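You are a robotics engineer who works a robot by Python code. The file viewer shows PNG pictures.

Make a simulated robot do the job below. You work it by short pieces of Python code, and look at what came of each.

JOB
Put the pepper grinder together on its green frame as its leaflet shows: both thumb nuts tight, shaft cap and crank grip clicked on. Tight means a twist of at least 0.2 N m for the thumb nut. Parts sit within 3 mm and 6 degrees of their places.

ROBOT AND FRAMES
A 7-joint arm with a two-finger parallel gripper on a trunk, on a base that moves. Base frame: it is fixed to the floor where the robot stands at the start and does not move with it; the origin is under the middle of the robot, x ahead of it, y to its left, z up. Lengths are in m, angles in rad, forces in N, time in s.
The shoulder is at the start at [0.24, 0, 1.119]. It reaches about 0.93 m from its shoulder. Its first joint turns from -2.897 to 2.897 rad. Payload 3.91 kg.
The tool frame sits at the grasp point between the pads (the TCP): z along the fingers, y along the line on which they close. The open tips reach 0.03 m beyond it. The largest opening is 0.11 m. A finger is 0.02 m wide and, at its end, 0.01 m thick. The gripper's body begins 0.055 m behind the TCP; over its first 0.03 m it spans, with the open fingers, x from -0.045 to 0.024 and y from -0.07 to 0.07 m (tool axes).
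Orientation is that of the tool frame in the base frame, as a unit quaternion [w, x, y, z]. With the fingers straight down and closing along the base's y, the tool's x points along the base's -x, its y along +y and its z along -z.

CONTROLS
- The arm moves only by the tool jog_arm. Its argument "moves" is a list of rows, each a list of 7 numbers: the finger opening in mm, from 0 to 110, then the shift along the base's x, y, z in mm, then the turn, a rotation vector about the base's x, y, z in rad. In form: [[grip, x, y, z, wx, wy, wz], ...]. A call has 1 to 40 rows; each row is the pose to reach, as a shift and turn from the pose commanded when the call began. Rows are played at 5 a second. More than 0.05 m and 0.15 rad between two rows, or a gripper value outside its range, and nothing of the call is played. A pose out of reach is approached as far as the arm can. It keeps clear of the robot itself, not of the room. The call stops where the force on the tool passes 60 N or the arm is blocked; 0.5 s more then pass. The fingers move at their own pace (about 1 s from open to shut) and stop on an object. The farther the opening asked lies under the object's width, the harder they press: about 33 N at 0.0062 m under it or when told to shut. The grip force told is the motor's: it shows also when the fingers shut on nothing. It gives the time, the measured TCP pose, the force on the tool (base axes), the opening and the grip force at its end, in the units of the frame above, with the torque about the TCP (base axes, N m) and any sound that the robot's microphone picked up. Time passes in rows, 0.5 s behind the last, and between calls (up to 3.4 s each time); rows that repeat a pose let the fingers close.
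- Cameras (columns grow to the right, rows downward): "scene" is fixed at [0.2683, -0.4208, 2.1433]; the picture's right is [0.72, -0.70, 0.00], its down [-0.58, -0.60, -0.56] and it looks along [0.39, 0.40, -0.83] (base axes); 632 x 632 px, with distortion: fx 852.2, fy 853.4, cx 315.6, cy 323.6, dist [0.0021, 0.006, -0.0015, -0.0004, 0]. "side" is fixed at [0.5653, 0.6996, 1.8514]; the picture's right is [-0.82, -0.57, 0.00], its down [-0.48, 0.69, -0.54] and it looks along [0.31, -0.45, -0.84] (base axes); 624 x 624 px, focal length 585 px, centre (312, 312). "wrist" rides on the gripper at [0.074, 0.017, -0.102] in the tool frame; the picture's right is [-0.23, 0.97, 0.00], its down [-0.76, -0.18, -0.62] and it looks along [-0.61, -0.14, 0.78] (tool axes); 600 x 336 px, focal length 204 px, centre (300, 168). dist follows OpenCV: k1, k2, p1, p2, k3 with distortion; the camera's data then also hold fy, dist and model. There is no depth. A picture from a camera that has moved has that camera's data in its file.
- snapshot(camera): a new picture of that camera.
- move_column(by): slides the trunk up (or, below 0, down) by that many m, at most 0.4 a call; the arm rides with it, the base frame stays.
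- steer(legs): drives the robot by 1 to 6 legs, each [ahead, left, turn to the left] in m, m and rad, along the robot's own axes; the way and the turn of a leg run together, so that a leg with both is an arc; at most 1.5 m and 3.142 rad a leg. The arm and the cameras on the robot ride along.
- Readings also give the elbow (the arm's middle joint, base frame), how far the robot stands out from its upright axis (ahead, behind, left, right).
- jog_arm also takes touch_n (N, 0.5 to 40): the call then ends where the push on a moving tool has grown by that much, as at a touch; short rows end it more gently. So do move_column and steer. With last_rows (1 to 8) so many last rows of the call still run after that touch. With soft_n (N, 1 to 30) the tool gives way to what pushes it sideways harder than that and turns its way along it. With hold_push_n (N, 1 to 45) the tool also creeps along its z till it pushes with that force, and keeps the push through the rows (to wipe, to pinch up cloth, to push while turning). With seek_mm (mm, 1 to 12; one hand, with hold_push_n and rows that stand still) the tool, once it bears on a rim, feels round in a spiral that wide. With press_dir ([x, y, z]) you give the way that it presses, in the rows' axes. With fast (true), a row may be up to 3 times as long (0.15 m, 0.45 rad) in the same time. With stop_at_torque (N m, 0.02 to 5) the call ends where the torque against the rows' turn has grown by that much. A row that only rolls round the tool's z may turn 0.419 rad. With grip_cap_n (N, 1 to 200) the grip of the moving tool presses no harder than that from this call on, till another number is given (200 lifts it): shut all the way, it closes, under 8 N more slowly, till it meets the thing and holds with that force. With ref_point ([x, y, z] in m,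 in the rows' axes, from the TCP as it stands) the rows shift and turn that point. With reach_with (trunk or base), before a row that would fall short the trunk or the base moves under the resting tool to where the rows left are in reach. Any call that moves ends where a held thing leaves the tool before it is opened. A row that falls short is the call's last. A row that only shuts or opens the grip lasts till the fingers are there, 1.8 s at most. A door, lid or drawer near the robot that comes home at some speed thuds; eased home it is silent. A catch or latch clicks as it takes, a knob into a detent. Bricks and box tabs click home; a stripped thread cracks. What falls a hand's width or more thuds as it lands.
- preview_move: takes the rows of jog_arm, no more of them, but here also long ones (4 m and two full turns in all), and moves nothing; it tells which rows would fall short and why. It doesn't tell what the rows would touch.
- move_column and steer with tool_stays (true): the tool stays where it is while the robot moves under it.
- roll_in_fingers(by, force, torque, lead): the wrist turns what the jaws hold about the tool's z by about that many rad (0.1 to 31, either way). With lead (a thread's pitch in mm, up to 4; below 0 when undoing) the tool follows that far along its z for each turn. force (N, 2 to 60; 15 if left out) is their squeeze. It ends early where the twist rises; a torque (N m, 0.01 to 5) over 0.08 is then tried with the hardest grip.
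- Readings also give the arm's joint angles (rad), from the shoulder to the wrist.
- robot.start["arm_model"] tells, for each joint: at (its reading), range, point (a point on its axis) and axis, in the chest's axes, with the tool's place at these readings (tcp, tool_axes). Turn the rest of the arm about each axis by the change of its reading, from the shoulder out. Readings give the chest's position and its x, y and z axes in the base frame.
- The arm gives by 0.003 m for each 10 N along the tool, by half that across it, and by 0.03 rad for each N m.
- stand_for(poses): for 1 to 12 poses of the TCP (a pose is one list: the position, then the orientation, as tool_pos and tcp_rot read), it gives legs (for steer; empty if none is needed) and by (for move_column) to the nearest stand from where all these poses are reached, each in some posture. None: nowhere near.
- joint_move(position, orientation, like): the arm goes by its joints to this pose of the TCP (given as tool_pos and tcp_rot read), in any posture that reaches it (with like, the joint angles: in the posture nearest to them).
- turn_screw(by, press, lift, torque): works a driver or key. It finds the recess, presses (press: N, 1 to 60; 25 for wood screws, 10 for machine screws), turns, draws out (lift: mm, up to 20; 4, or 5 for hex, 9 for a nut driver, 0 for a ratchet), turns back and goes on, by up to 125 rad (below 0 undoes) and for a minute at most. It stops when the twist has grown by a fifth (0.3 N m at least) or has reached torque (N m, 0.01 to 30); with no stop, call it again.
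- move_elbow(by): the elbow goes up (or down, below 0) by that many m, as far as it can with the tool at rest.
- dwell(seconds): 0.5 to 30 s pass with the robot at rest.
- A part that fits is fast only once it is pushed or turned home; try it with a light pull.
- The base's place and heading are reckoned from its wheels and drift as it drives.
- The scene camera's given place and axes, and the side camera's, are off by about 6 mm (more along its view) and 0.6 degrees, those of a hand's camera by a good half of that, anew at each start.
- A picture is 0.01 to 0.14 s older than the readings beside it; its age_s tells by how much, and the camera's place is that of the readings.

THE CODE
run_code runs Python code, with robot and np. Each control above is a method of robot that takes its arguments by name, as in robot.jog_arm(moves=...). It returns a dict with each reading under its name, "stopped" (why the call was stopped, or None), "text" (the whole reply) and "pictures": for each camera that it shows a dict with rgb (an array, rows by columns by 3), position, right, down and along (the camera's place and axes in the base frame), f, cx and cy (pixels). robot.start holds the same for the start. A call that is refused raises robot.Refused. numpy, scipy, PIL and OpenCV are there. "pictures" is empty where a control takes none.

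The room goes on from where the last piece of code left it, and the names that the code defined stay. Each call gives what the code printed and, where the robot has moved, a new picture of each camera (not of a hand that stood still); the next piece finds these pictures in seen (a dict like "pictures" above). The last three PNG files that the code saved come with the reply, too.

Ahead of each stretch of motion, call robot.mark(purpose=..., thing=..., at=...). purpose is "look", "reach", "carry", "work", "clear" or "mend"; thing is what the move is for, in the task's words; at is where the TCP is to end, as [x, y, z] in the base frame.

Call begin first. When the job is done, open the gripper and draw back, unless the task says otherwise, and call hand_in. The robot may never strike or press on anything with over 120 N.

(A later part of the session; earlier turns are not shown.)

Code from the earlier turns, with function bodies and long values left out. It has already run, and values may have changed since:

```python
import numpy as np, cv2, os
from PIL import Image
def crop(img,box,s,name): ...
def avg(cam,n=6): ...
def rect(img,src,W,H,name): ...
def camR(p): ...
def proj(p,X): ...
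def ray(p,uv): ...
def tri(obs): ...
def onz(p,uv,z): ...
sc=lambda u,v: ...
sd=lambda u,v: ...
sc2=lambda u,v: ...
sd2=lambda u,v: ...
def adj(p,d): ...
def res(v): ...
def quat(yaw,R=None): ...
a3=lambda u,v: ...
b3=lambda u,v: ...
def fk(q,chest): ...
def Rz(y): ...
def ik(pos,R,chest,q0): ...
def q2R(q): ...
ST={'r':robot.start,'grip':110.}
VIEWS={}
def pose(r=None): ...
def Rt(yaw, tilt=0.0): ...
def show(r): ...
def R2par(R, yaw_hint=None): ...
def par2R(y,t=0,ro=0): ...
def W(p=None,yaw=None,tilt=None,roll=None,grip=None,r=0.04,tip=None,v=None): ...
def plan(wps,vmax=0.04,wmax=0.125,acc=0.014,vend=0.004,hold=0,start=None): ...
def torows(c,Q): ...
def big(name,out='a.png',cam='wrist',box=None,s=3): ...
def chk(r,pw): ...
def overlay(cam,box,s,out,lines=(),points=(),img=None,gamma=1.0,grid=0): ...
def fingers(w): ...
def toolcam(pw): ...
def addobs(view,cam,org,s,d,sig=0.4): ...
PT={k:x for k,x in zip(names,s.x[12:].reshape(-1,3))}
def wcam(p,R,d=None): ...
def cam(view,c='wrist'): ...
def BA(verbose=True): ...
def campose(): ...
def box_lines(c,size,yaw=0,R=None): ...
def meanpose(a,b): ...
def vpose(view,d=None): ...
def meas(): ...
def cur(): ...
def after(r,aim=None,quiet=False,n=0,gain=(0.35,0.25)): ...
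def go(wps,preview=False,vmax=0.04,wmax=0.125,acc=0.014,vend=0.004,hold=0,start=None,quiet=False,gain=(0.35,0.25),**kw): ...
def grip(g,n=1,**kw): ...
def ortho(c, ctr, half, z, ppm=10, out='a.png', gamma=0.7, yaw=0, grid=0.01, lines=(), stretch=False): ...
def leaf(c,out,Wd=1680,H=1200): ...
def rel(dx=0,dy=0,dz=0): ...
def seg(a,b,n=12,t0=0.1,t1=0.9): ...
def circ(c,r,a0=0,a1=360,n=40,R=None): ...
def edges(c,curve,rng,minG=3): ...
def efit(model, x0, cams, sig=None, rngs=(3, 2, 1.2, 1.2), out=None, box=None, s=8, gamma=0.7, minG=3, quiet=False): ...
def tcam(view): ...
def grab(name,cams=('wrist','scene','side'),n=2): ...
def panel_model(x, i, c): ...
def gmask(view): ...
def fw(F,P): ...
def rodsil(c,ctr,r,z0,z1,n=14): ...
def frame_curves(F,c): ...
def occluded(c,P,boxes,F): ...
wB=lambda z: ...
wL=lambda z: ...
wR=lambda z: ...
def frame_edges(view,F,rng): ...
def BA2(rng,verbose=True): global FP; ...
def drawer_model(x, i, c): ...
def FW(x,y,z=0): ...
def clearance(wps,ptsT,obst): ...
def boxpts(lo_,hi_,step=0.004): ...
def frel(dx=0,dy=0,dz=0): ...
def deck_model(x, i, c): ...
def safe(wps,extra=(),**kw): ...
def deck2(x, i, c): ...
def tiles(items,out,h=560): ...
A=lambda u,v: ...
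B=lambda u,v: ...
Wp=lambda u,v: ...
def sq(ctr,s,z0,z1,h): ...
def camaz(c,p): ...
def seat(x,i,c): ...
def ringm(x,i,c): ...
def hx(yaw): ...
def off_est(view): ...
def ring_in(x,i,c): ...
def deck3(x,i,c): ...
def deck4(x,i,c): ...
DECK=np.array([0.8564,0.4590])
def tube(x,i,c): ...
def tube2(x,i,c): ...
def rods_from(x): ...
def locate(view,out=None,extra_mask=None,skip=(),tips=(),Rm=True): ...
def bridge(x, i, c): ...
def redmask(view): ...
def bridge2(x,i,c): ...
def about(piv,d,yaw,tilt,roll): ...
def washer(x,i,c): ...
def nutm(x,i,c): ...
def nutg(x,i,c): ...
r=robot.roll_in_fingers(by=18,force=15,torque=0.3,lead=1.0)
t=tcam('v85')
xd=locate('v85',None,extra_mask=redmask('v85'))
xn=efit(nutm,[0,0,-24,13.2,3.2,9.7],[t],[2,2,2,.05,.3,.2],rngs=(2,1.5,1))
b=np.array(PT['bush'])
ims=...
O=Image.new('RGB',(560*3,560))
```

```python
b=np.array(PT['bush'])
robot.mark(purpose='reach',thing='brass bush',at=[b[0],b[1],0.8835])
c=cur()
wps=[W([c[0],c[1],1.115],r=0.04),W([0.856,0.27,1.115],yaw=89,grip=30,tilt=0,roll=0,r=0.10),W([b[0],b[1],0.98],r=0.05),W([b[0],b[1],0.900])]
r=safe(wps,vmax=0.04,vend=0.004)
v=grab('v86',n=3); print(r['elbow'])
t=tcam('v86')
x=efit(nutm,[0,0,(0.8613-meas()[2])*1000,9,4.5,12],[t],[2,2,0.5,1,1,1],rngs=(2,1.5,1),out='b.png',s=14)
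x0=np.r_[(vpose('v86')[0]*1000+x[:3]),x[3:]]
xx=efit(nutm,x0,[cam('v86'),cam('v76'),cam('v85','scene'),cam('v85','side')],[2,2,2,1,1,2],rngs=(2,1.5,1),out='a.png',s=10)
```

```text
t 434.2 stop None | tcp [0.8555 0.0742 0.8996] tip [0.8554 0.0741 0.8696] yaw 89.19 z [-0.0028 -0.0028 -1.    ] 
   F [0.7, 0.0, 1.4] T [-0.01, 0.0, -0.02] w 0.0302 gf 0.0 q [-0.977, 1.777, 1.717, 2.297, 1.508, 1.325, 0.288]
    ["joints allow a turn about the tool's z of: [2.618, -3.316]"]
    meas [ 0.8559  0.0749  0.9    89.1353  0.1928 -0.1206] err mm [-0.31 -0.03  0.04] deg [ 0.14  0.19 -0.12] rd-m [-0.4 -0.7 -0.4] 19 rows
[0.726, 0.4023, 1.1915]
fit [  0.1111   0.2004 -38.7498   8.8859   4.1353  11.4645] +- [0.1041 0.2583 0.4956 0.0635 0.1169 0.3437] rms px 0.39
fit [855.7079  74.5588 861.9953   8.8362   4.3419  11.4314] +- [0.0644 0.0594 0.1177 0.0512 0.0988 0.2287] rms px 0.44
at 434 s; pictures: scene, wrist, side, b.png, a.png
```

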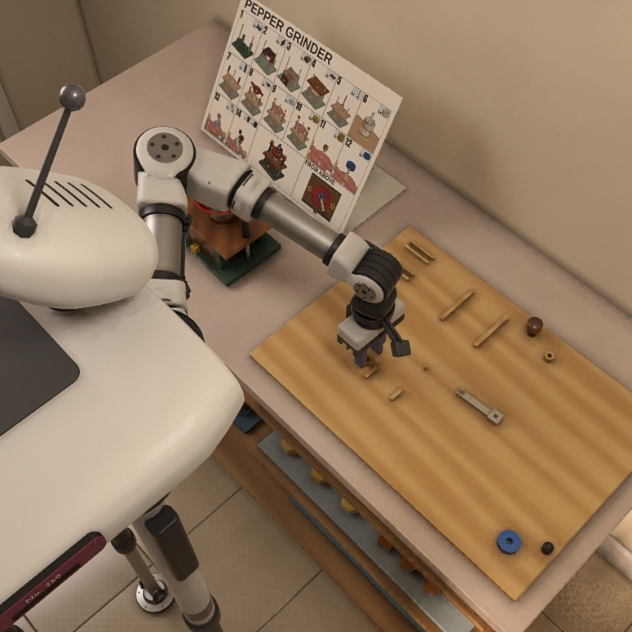

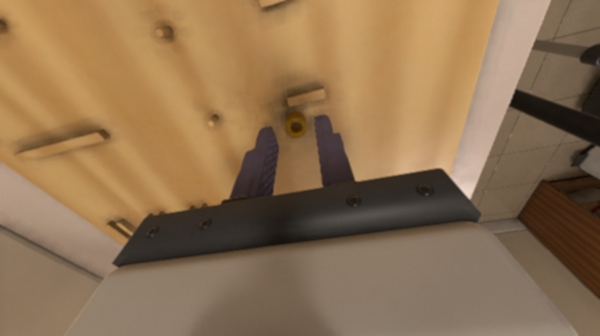

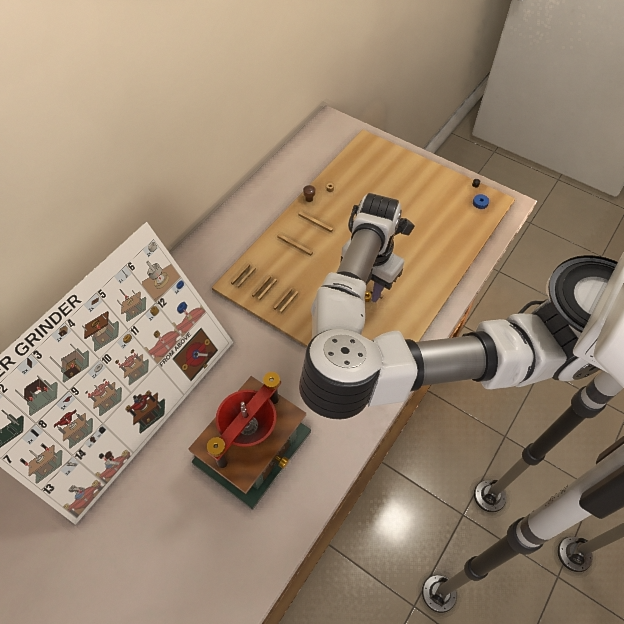

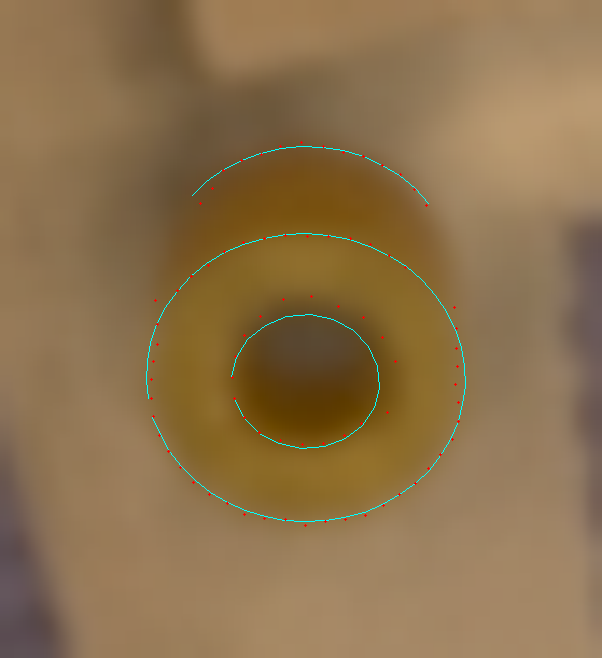

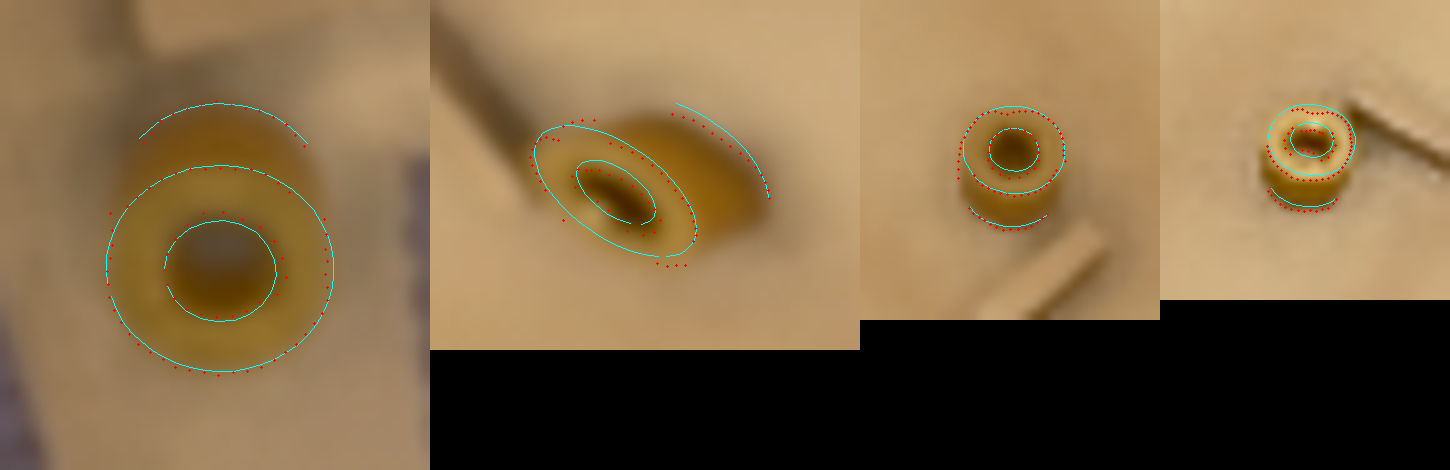

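```python
r=go([W(rel(0.1,0.1,-16.3),tilt=0,roll=0,grip=25)],vmax=0.006,vend=0.002,touch_n=4)
assert not r['stopped']
r=grip(0,1)
v=grab('v87',cams=('wrist',),n=3)
zb=(0.8612-cur()[2])*1000
xb=efit(nutg,[0,0,zb,8.9,4.5],[tcam('v87')],[2,2,0.2,.1,.3],rngs=(2,1.5,1),out='a.png',s=14)
print(meas())
```

```text
t 435.3 stop None | tcp [0.8565 0.0748 0.884 ] tip [0.8565 0.0747 0.854 ] yaw 88.87 z [-0.     -0.0028 -1.    ] 
   F [0.3, 0.4, 0.8] T [-0.01, 0.0, -0.02] w 0.0248 gf 0.1 q [-0.967, 1.756, 1.759, 2.293, 1.552, 1.306, 0.284]
    ["joints allow a turn about the tool's z of: [2.618, -3.316]"]
    meas [ 0.8562  0.0748  0.8837 88.8096  0.1831 -0.0411] err mm [-0.04 -0.16 -0.06] deg [-0.22  0.18 -0.04] rd-m [ 0.3 -0.   0.3] 3 rows
t 436.0 stop None | tcp [0.8566 0.0748 0.8839] tip [0.8566 0.0747 0.8539] yaw 88.87 z [-0.     -0.0028 -1.    ] 
   F [0.5, 0.4, 0.3] T [-0.02, 0.0, 0.0] w 0.0168 gf 32.9 q [-0.967, 1.756, 1.759, 2.293, 1.552, 1.306, 0.284]
    ['mean force: [0.35, 0.0, -0.28]', "joints allow a turn about the tool's z of: [2.618, -3.316]"]
    meas [ 0.8563  0.0748  0.8836 88.8084  0.1825 -0.0386] err mm [ 0.08 -0.1  -0.14] deg [-0.17  0.14 -0.03] rd-m [ 0.3 -0.   0.3] 0 rows
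fit [ -0.6987   0.6017 -22.4329   8.9386   5.1012] +- [0.1367 0.166  0.2007 0.1035 0.0971] rms px 0.35
[ 0.8563  0.0748  0.8836 88.8084  0.1825 -0.0386]
at 436 s; pictures: scene, wrist, side, a.png
```

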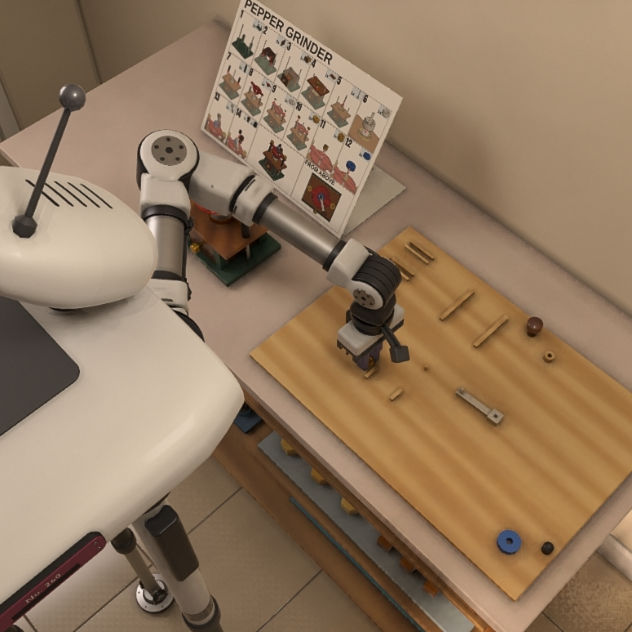

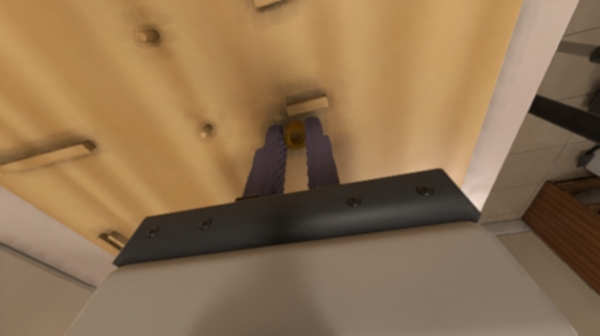

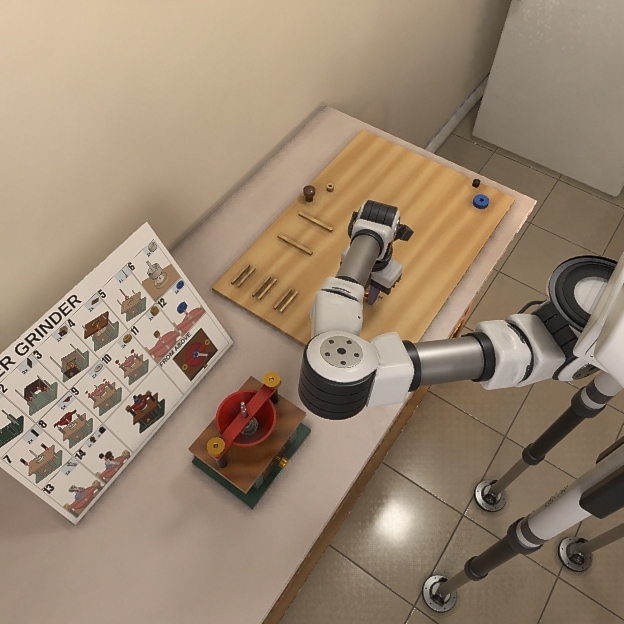

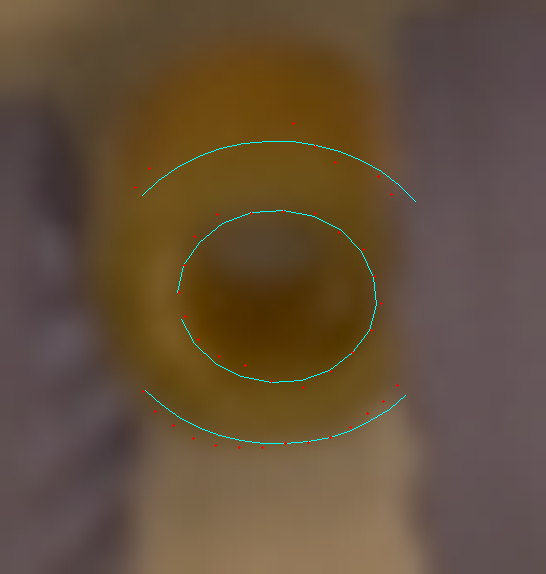

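```python
SH=np.array([0.856,0.4587])
tgt=np.r_[SH-np.array([0.1,0.5])/1000,1.090]
robot.mark(purpose='carry',thing='brass bush',at=[tgt[0],tgt[1],1.0225])
wps=[W(rel(0,0,80),r=0.06),W([0.856,0.30,1.115],r=0.08),W([tgt[0],tgt[1],1.118],r=0.025),W(tgt,tilt=0,roll=0)]
r=safe(wps,vmax=0.04,vend=0.003)
v=grab('v88',n=4); print(r['elbow'])
t=tcam('v88')
xd=locate('v88','b.png',extra_mask=redmask('v88'))
sh=xd[:2]+(SH-DECK)*1000; z=xd[2]+109.0; print(sh,z)
overlay(t,(275,90,320,155),16,'a.png',lines=[circ(np.r_[sh,z]/1000,0.0025),circ(np.r_[sh,z-20.7]/1000,0.00375),circ(np.r_[sh,z-43.7]/1000,0.004),circ([0.0001,0.0005,-0.0224],0.0089),circ([0.0001,0.0005,-0.0224],0.0046)],gamma=0.7)
overlay(t,(275,90,320,155),16,'c.png',gamma=0.7)
```

```text
t 439.6 stop None | tcp [0.8559 0.4589 1.0901] tip [0.8559 0.4588 1.0601] yaw 88.87 z [-0.     -0.0028 -1.    ] 
   F [0.7, 0.0, -0.2] T [0.02, -0.02, -0.01] w 0.0168 gf 32.8 q [-1.667, 1.834, 1.337, 1.752, 1.262, 1.747, 1.449]
    ["joints allow a turn about the tool's z of: [1.571, -1.222]"]
    meas [ 0.8561  0.4588  1.0901 88.8198  0.138  -0.0687] err mm [0.16 0.56 0.06] deg [-0.12  0.14 -0.07] rd-m [-0.2  0.1  0. ] 16 rows
[0.5052, 0.4777, 1.2229]
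fit [   1.2278   -0.4733 -167.7618   -0.9324] +- [0.0641 0.106  0.2868 0.0777] rms px 0.25
[ 0.8278 -0.7733] -58.76180005212811
at 440 s; pictures: scene, wrist, side, b.png, a.png, c.png
```

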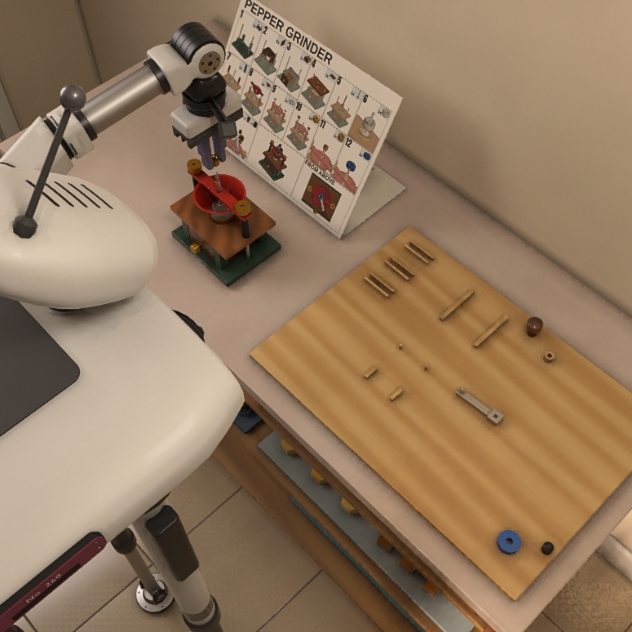

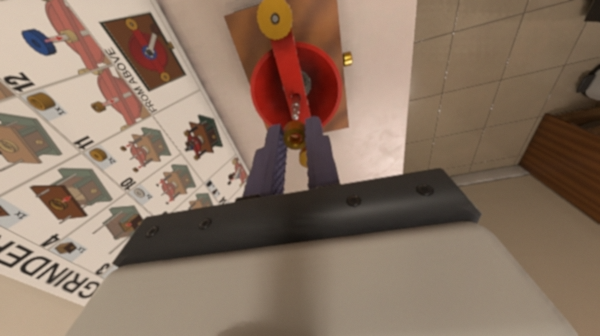

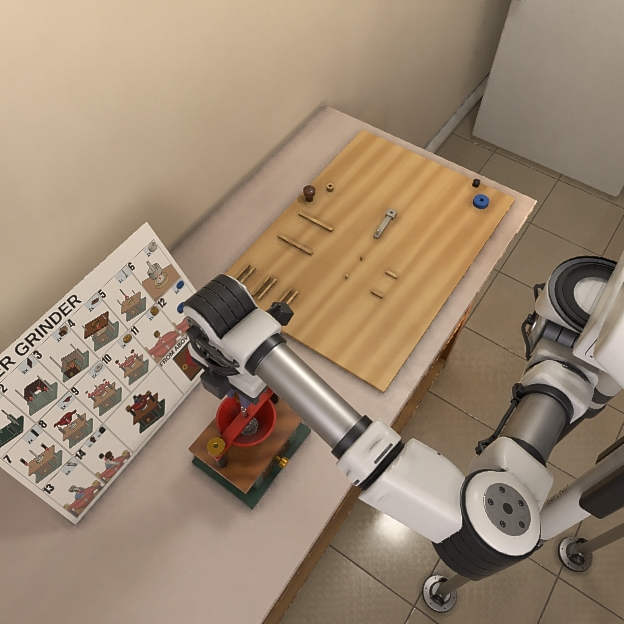

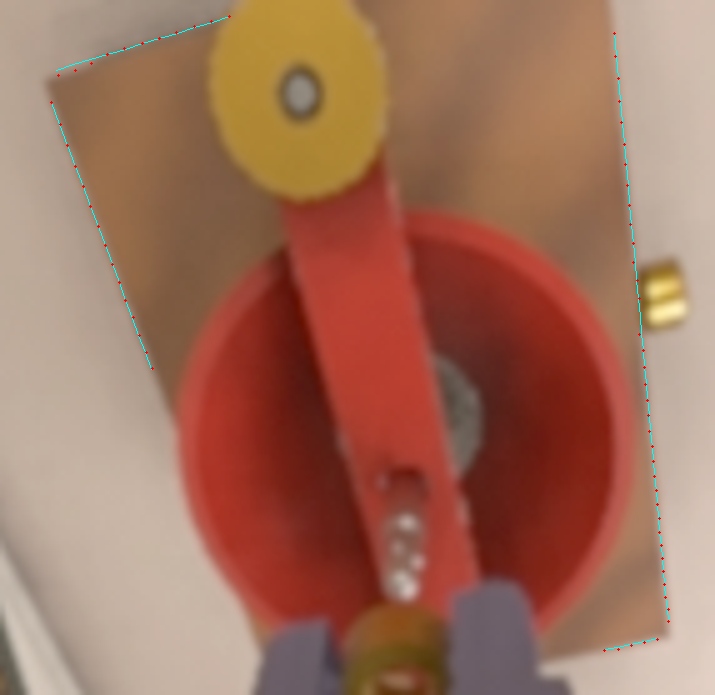

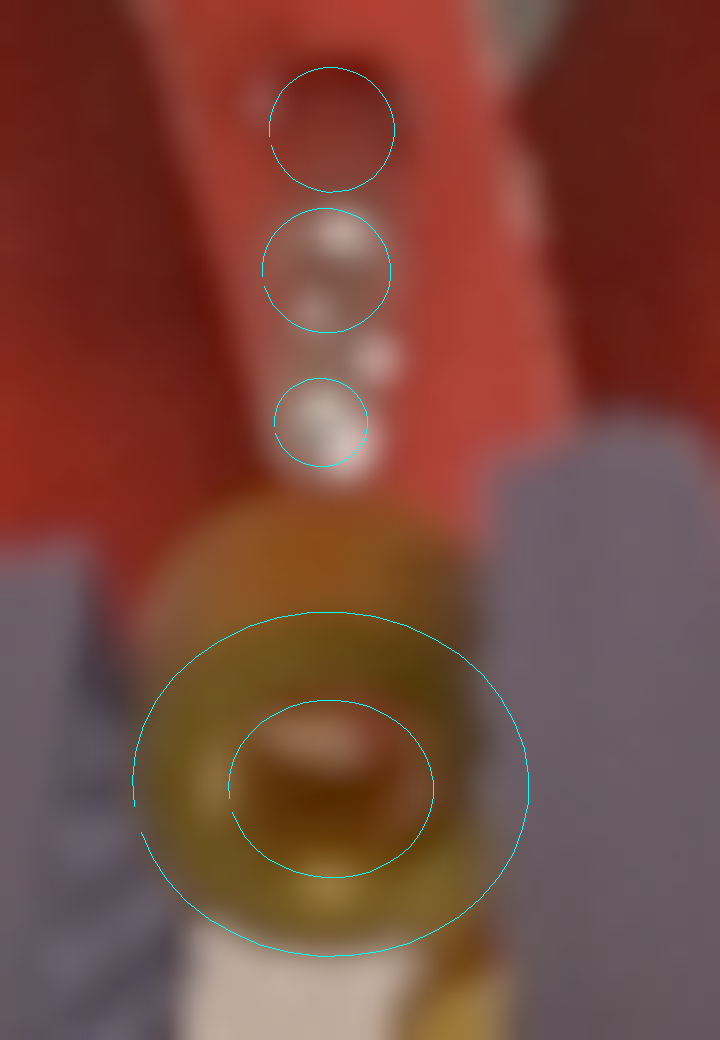

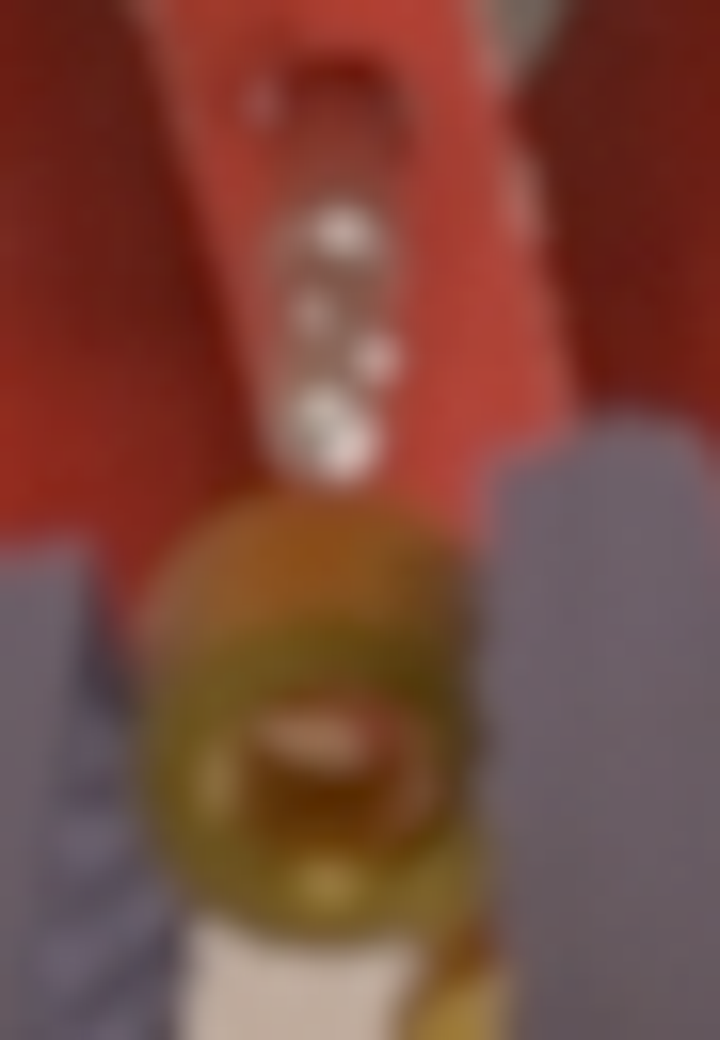

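```python
r=go([W(rel(0.2,-0.9,-20),r=0.003,v=0.01),W(rel(0.2,-0.9,-42),v=0.005)],vmax=0.01,vend=0.002,touch_n=4)
v=grab('v89',cams=('wrist',),n=3)
t=tcam('v89')
xd=locate('v89',None,extra_mask=redmask('v89'))
sh=xd[:2]+(SH-DECK)*1000+[-0.3,0.1]; z=xd[2]+109.0; print(sh,z)
overlay(t,(275,100,320,160),16,'a.png',lines=[circ(np.r_[sh,z]/1000,0.0025),circ(np.r_[sh,z-43.7]/1000,0.004),circ([0.0003,0.0004,-0.0224],0.0046)],gamma=0.7)
```

```text
t 441.7 stop None | tcp [0.8563 0.4582 1.0482] tip [0.8563 0.4581 1.0182] yaw 88.87 z [-0.0015 -0.0042 -1.    ] 
   F [-0.7, -0.4, 0.2] T [0.02, 0.0, -0.01] w 0.0168 gf 33.4 q [-1.676, 1.782, 1.395, 1.801, 1.321, 1.691, 1.431]
    ["joints allow a turn about the tool's z of: [1.571, -1.92]"]
    meas [ 0.8568  0.4582  1.0492 88.7833  0.2435 -0.1084] err mm [0.65 0.69 1.2 ] deg [-0.12  0.21 -0.09] rd-m [-0.5  0.  -1. ] 7 rows
fit [   0.3089    0.5829 -126.0609   -0.9382] +- [0.0629 0.0995 0.229  0.0735] rms px 0.32
[-0.3911  0.3829] -17.06088216053665
at 442 s; pictures: scene, wrist, side, a.png
```

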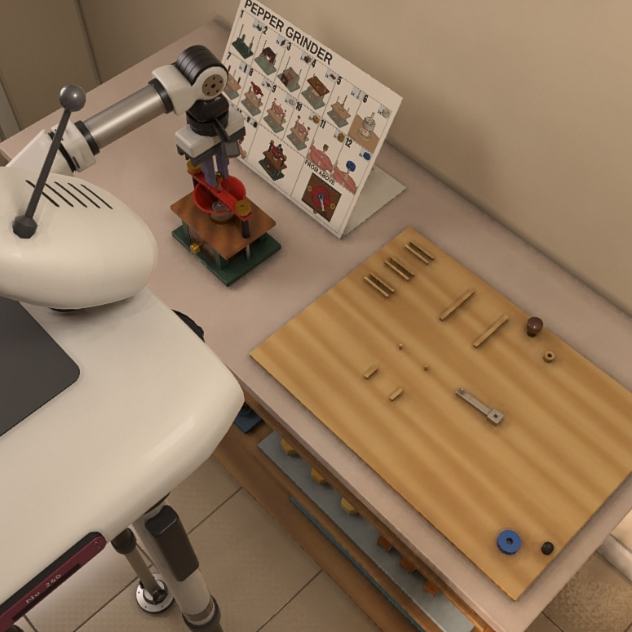

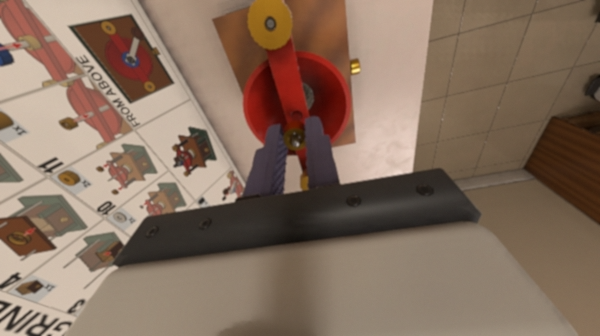

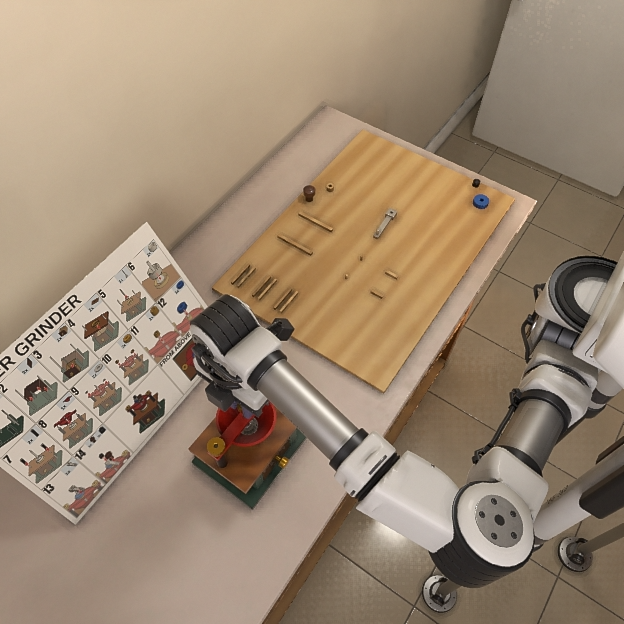

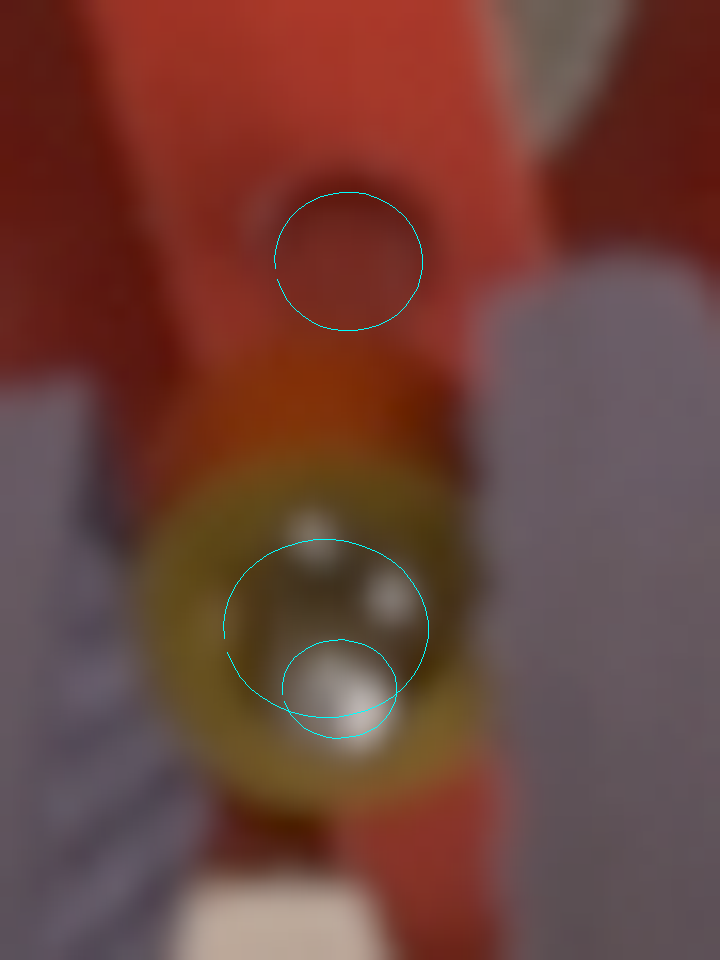

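```python
r=go([W(rel(-0.5,0,-1.5),r=0.001,v=0.002),W(rel(-0.5,0,-5),r=0.001,v=0.002),W(rel(-0.5,0,-28))],vmax=0.004,vend=0.002,touch_n=4)
v=grab('v90',cams=('wrist',),n=3)
t=tcam('v90')
xd=locate('v90',None,extra_mask=redmask('v90'))
print('bridge top',xd[2]+65.3, xd[:2]+(SH-DECK)*1000+[-0.3,0.1])
overlay(t,(270,100,325,175),14,'a.png',gamma=0.7)
```

```text
t 443.9 stop None | tcp [0.8565 0.4593 1.0211] tip [0.8565 0.4592 0.9911] yaw 88.87 z [-0.     -0.0028 -1.    ] 
   F [-0.3, -0.3, 1.2] T [0.01, 0.0, 0.0] w 0.0168 gf 33.0 q [-1.681, 1.747, 1.435, 1.829, 1.363, 1.655, 1.422]
    ["joints allow a turn about the tool's z of: [1.571, -2.443]"]
    meas [ 0.8564  0.4585  1.0214 88.8159  0.1457 -0.0419] err mm [0.48 0.76 0.96] deg [-0.06  0.06 -0.  ] rd-m [ 0.1  0.8 -0.3] 9 rows
fit [  0.9882   0.9305 -98.7042  -0.8873] +- [0.0585 0.1785 0.1736 0.0678] rms px 0.31
bridge top -33.404167628594564 [0.2882 0.7305]
at 444 s; pictures: scene, wrist, side, a.png
```

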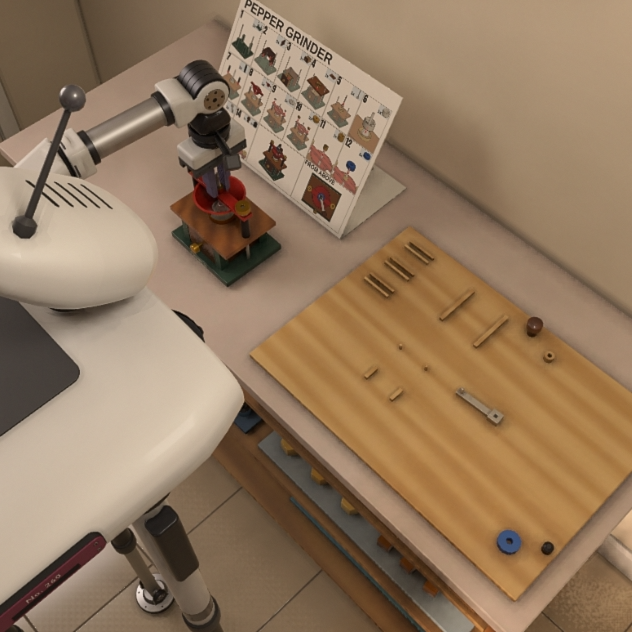

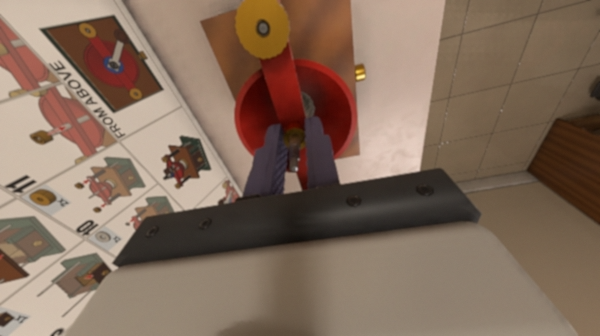

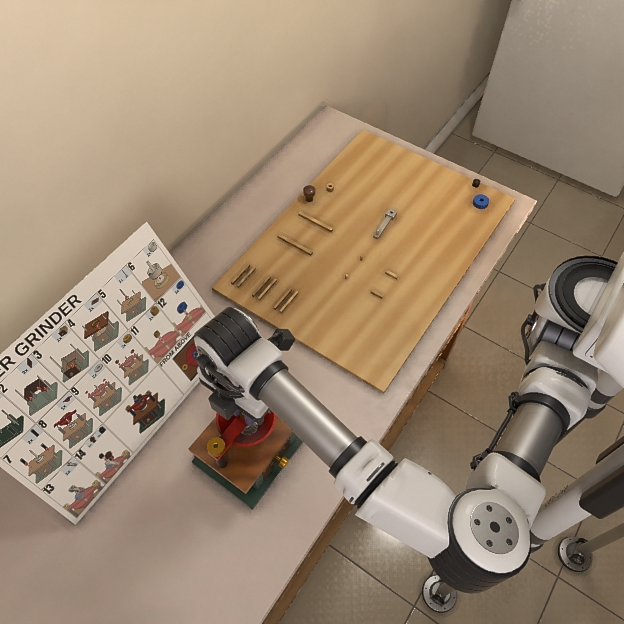

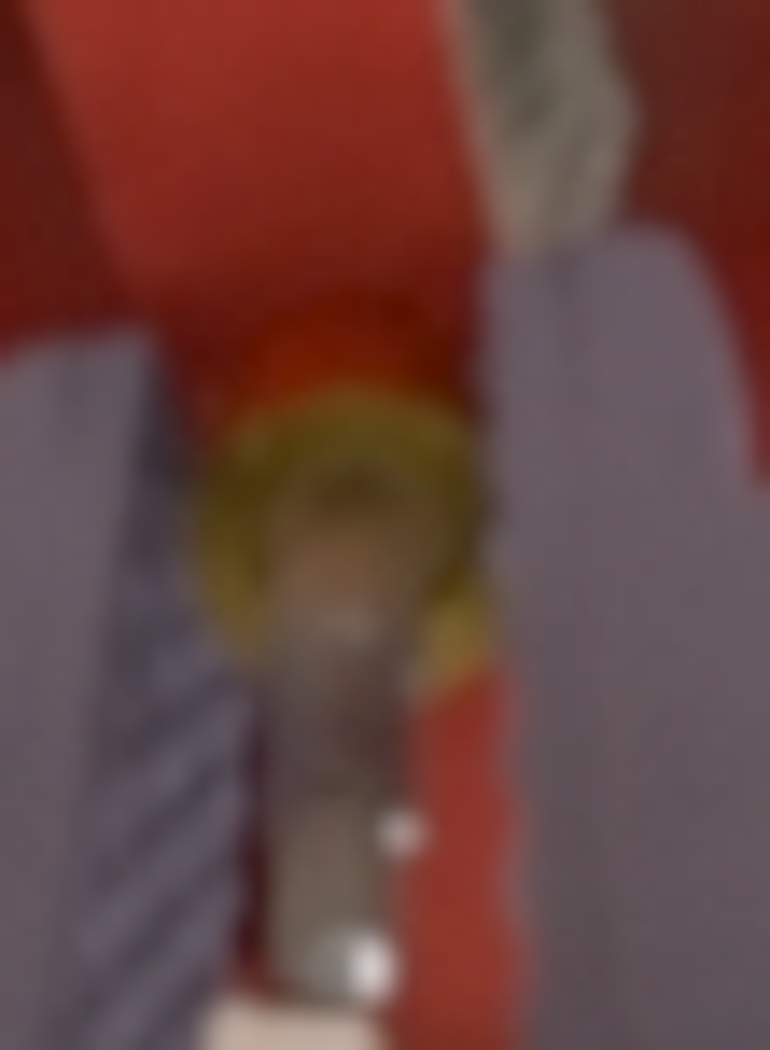

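```python
robot.mark(purpose='clear',thing='brass bush',at=list(rel(0,0,70)))
r=grip(30,1)
b=np.array(PT['blue'])
robot.mark(purpose='reach',thing='blue wheel',at=[b[0],b[1],0.8835])
c=cur()
wps=[W([c[0],c[1],1.105],grip=36,r=0.03),W([0.86,0.28,1.105],grip=52,tilt=0,roll=0,r=0.10),W([0.85,0.0,1.02],r=0.1),W([b[0],b[1],0.96],r=0.045),W([b[0],b[1],0.901])]
r=safe(wps,vmax=0.045,vend=0.004)
v=grab('v91',n=3); print(r['elbow'])
t=tcam('v91')
x=efit(nutm,[0,0,(0.8611-meas()[2])*1000,19,4.5,11],[t],[2,2,0.5,1,1,1],rngs=(3,2,1.5,1),out='b.png',s=14)
overlay(t,(255,85,340,165),12,'a.png',gamma=0.7)
```

```text
t 444.7 stop None | tcp [0.856  0.4572 1.0203] tip [0.856  0.4572 0.9903] yaw 88.87 z [ 0.0014 -0.0014 -1.    ] 
   F [-0.4, -0.5, 0.3] T [0.03, 0.01, 0.02] w 0.0306 gf 0.0 q [-1.682, 1.747, 1.436, 1.831, 1.363, 1.653, 1.422]
    ['mean force: [0.11, 0.26, 1.05]', "joints allow a turn about the tool's z of: [1.571, -2.443]"]
    meas [ 0.8555  0.4577  1.0198 88.7552  0.1205  0.0119] err mm [-0.54 -0.31 -0.99] deg [-0.11  0.02  0.05] rd-m [ 0.5 -0.5  0.5] 0 rows
t 449.9 stop None | tcp [ 0.7792 -0.3011  0.9012] tip [ 0.7793 -0.3009  0.8712] yaw 88.70 z [ 0.0029  0.0056 -1.    ] 
   F [-0.8, -0.1, -0.3] T [-0.01, 0.0, 0.02] w 0.0518 gf 0.1 q [0.141, 1.747, 1.756, 1.756, 1.429, 1.367, -0.276]
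    ["joints allow a turn about the tool's z of: [3.142, -2.793]"]
    meas [ 0.7795 -0.3016  0.9013 88.7425 -0.3692  0.2006] err mm [-0.16  0.19  0.25] deg [-0.09 -0.37  0.2 ] rd-m [-0.3  0.5 -0.1] 24 rows
[0.8459, 0.043, 1.1773]
fit [ -0.3465   0.1782 -40.1617  17.7829   4.7338  11.2203] +- [0.0993 0.2578 0.4958 0.0844 0.1058 0.3815] rms px 0.33
at 450 s; pictures: scene, wrist, side, b.png, a.png
```

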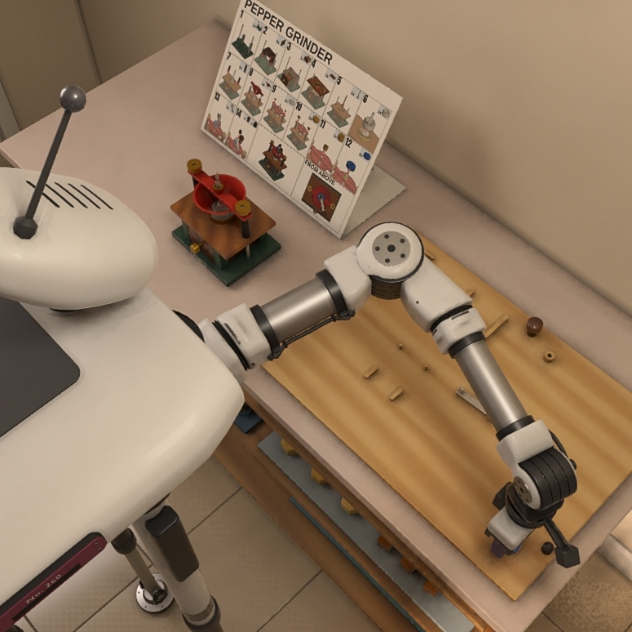

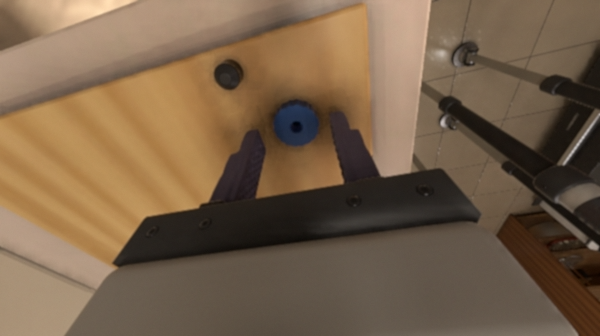

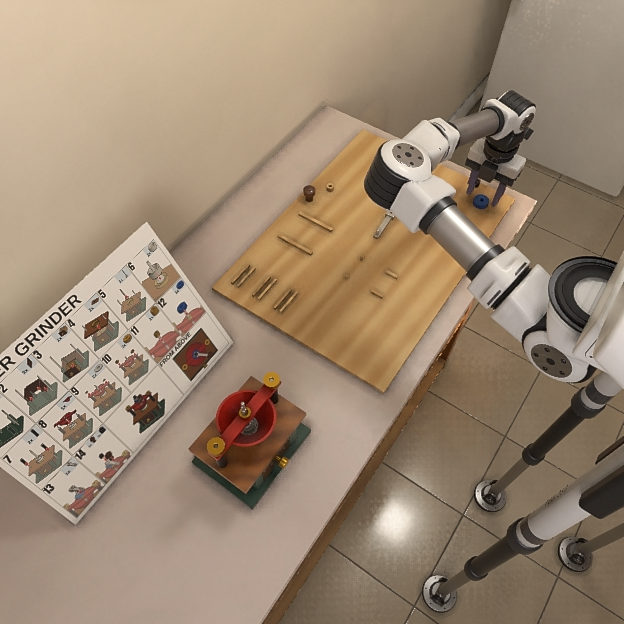

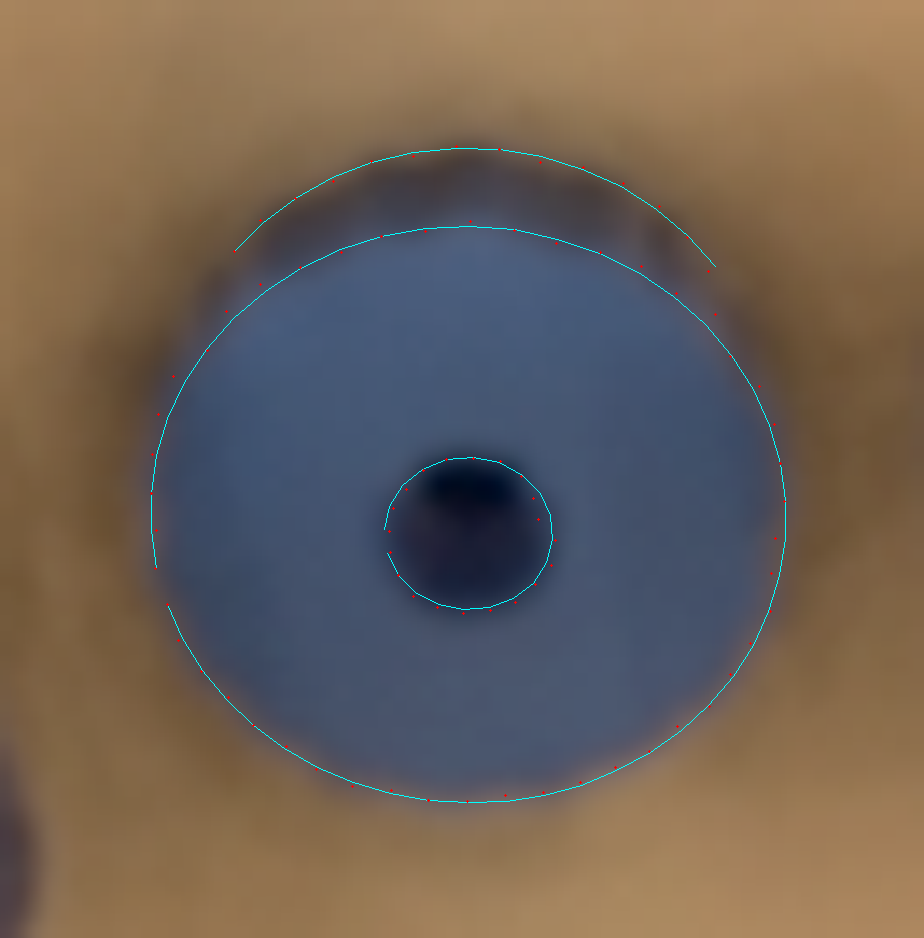

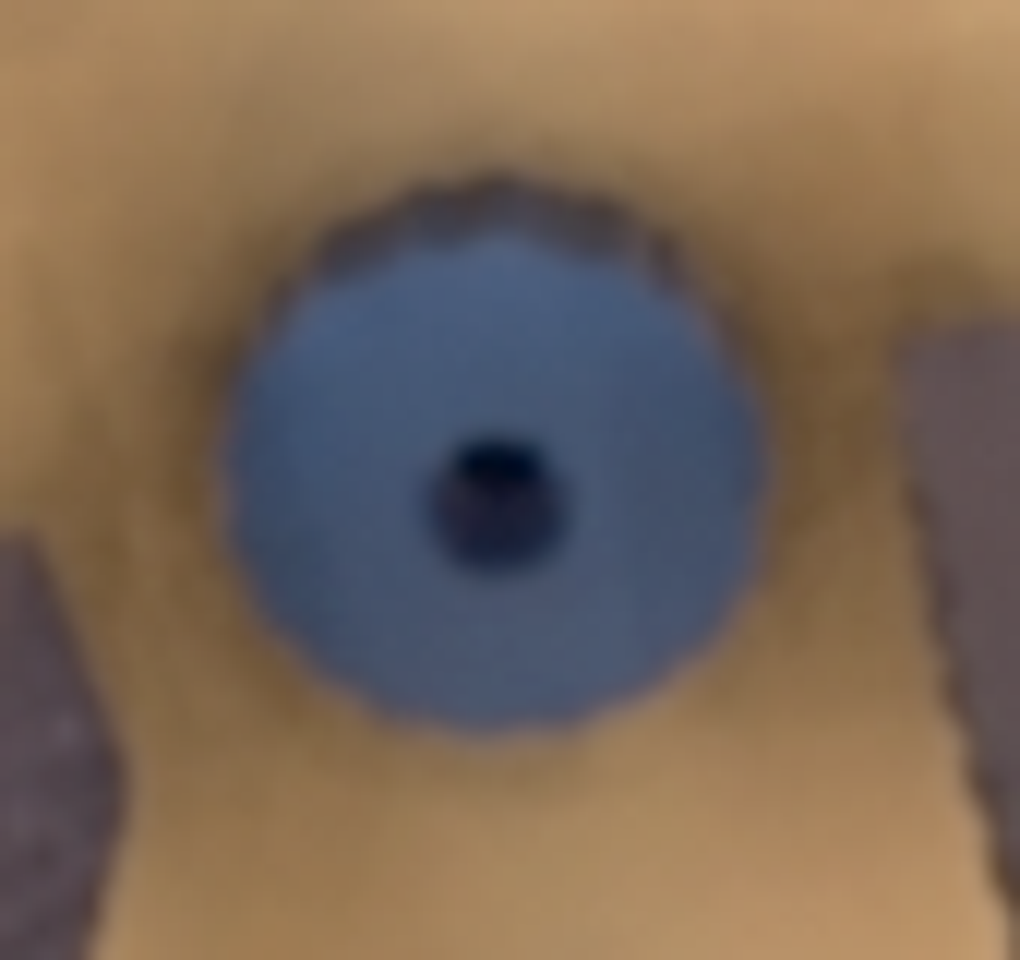

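```python
ST['est'][4]=-0.28; ST['est'][5]=0.15
r=go([W(rel(-0.3,0.2,-17.3),tilt=0,roll=0,grip=44)],vmax=0.006,vend=0.002,touch_n=4)
assert not r['stopped']
r=grip(0,1)
v=grab('v92',cams=('wrist',),n=3)
zb=(0.8611-cur()[2])*1000
xb=efit(nutg,[0,0,zb,17.8,4.7],[tcam('v92')],[2,2,0.2,.1,.3],rngs=(2,1.5,1),out='a.png',s=14)
assert 0.032<r['width']<0.038
tgt=np.r_[SH-xb[:2]/1000,1.100]
robot.mark(purpose='carry',thing='blue wheel',at=[tgt[0],tgt[1],1.034])
wps=[W(rel(0,0,70),r=0.05),W([0.85,0.0,1.03],r=0.1),W([0.856,0.30,1.122],r=0.08),W([tgt[0],tgt[1],1.125],r=0.025),W(tgt,tilt=0,roll=0)]
r=safe(wps,vmax=0.045,vend=0.003)
v=grab('v93',n=4); print(r['elbow'])
t=tcam('v93')
xd=locate('v93','b.png',extra_mask=redmask('v93'))
sh=xd[:2]+(SH-DECK)*1000+[-0.3,0.1]; z=xd[2]+109.0; print(sh,z)
overlay(t,(270,85,325,160),14,'c.png',lines=[circ(np.r_[sh,z]/1000,0.0025),circ(np.r_[sh,z-31.7]/1000,0.009)]+nutg(xb,0,t),gamma=0.7)
```

```text
t 451.6 stop None | tcp [ 0.7791 -0.3013  0.8829] tip [ 0.7791 -0.3012  0.8529] yaw 88.70 z [ 0.      0.0028 -1.    ] 
   F [-0.3, 0.1, -0.6] T [-0.01, 0.02, -0.01] w 0.0488 gf 0.0 q [0.143, 1.724, 1.78, 1.758, 1.454, 1.342, -0.279]
    ["joints allow a turn about the tool's z of: [3.142, -2.793]"]
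    meas [ 0.7792 -0.3014  0.883  88.7404 -0.1851 -0.0167] err mm [-0.15  0.15 -0.81] deg [-0.07 -0.19 -0.02] rd-m [-0.1  0.1 -0.1] 4 rows
t 452.6 stop None | tcp [ 0.7792 -0.3011  0.8829] tip [ 0.7791 -0.3011  0.8529] yaw 88.87 z [-0.0043 -0.0014 -1.    ] 
   F [1.0, -0.1, 0.4] T [-0.02, -0.03, 0.0] w 0.0333 gf 32.7 q [0.138, 1.721, 1.778, 1.759, 1.454, 1.339, -0.276]
    ['mean force: [0.15, 0.13, -0.03]', "joints allow a turn about the tool's z of: [3.142, -2.793]"]
    meas [ 0.7792 -0.3014  0.8831 88.7993  0.0945 -0.2607] err mm [-0.09  0.12 -0.42] deg [ 0.01  0.14 -0.26] rd-m [ 0.   0.3 -0.2] 0 rows
fit [ -0.3079  -0.4625 -22.2899  17.7103   4.8297] +- [0.1066 0.1423 0.2057 0.107  0.0798] rms px 0.36
t 457.7 stop None | tcp [0.8553 0.4595 1.0992] tip [0.8552 0.4595 1.0692] yaw 88.87 z [-0.0043 -0.0014 -1.    ] 
   F [-0.6, -0.4, -0.9] T [-0.01, 0.01, 0.01] w 0.0333 gf 32.8 q [-1.669, 1.868, 1.342, 1.737, 1.236, 1.742, 1.459]
    ["joints allow a turn about the tool's z of: [1.571, -0.873]"]
    meas [ 0.8561  0.4598  1.0991 88.8183  0.0486 -0.2542] err mm [-0.2   0.69 -0.95] deg [ 0.02  0.05 -0.25] rd-m [-0.8 -0.3  0.1] 23 rows
[0.5006, 0.4741, 1.2292]
fit [   1.6949   -1.1861 -176.9828   -0.9576] +- [0.0646 0.1202 0.3586 0.0883] rms px 0.29
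[ 0.9949 -1.3861] -67.98284072498754
at 458 s; pictures: scene, wrist, side, a.png, b.png, c.png
```

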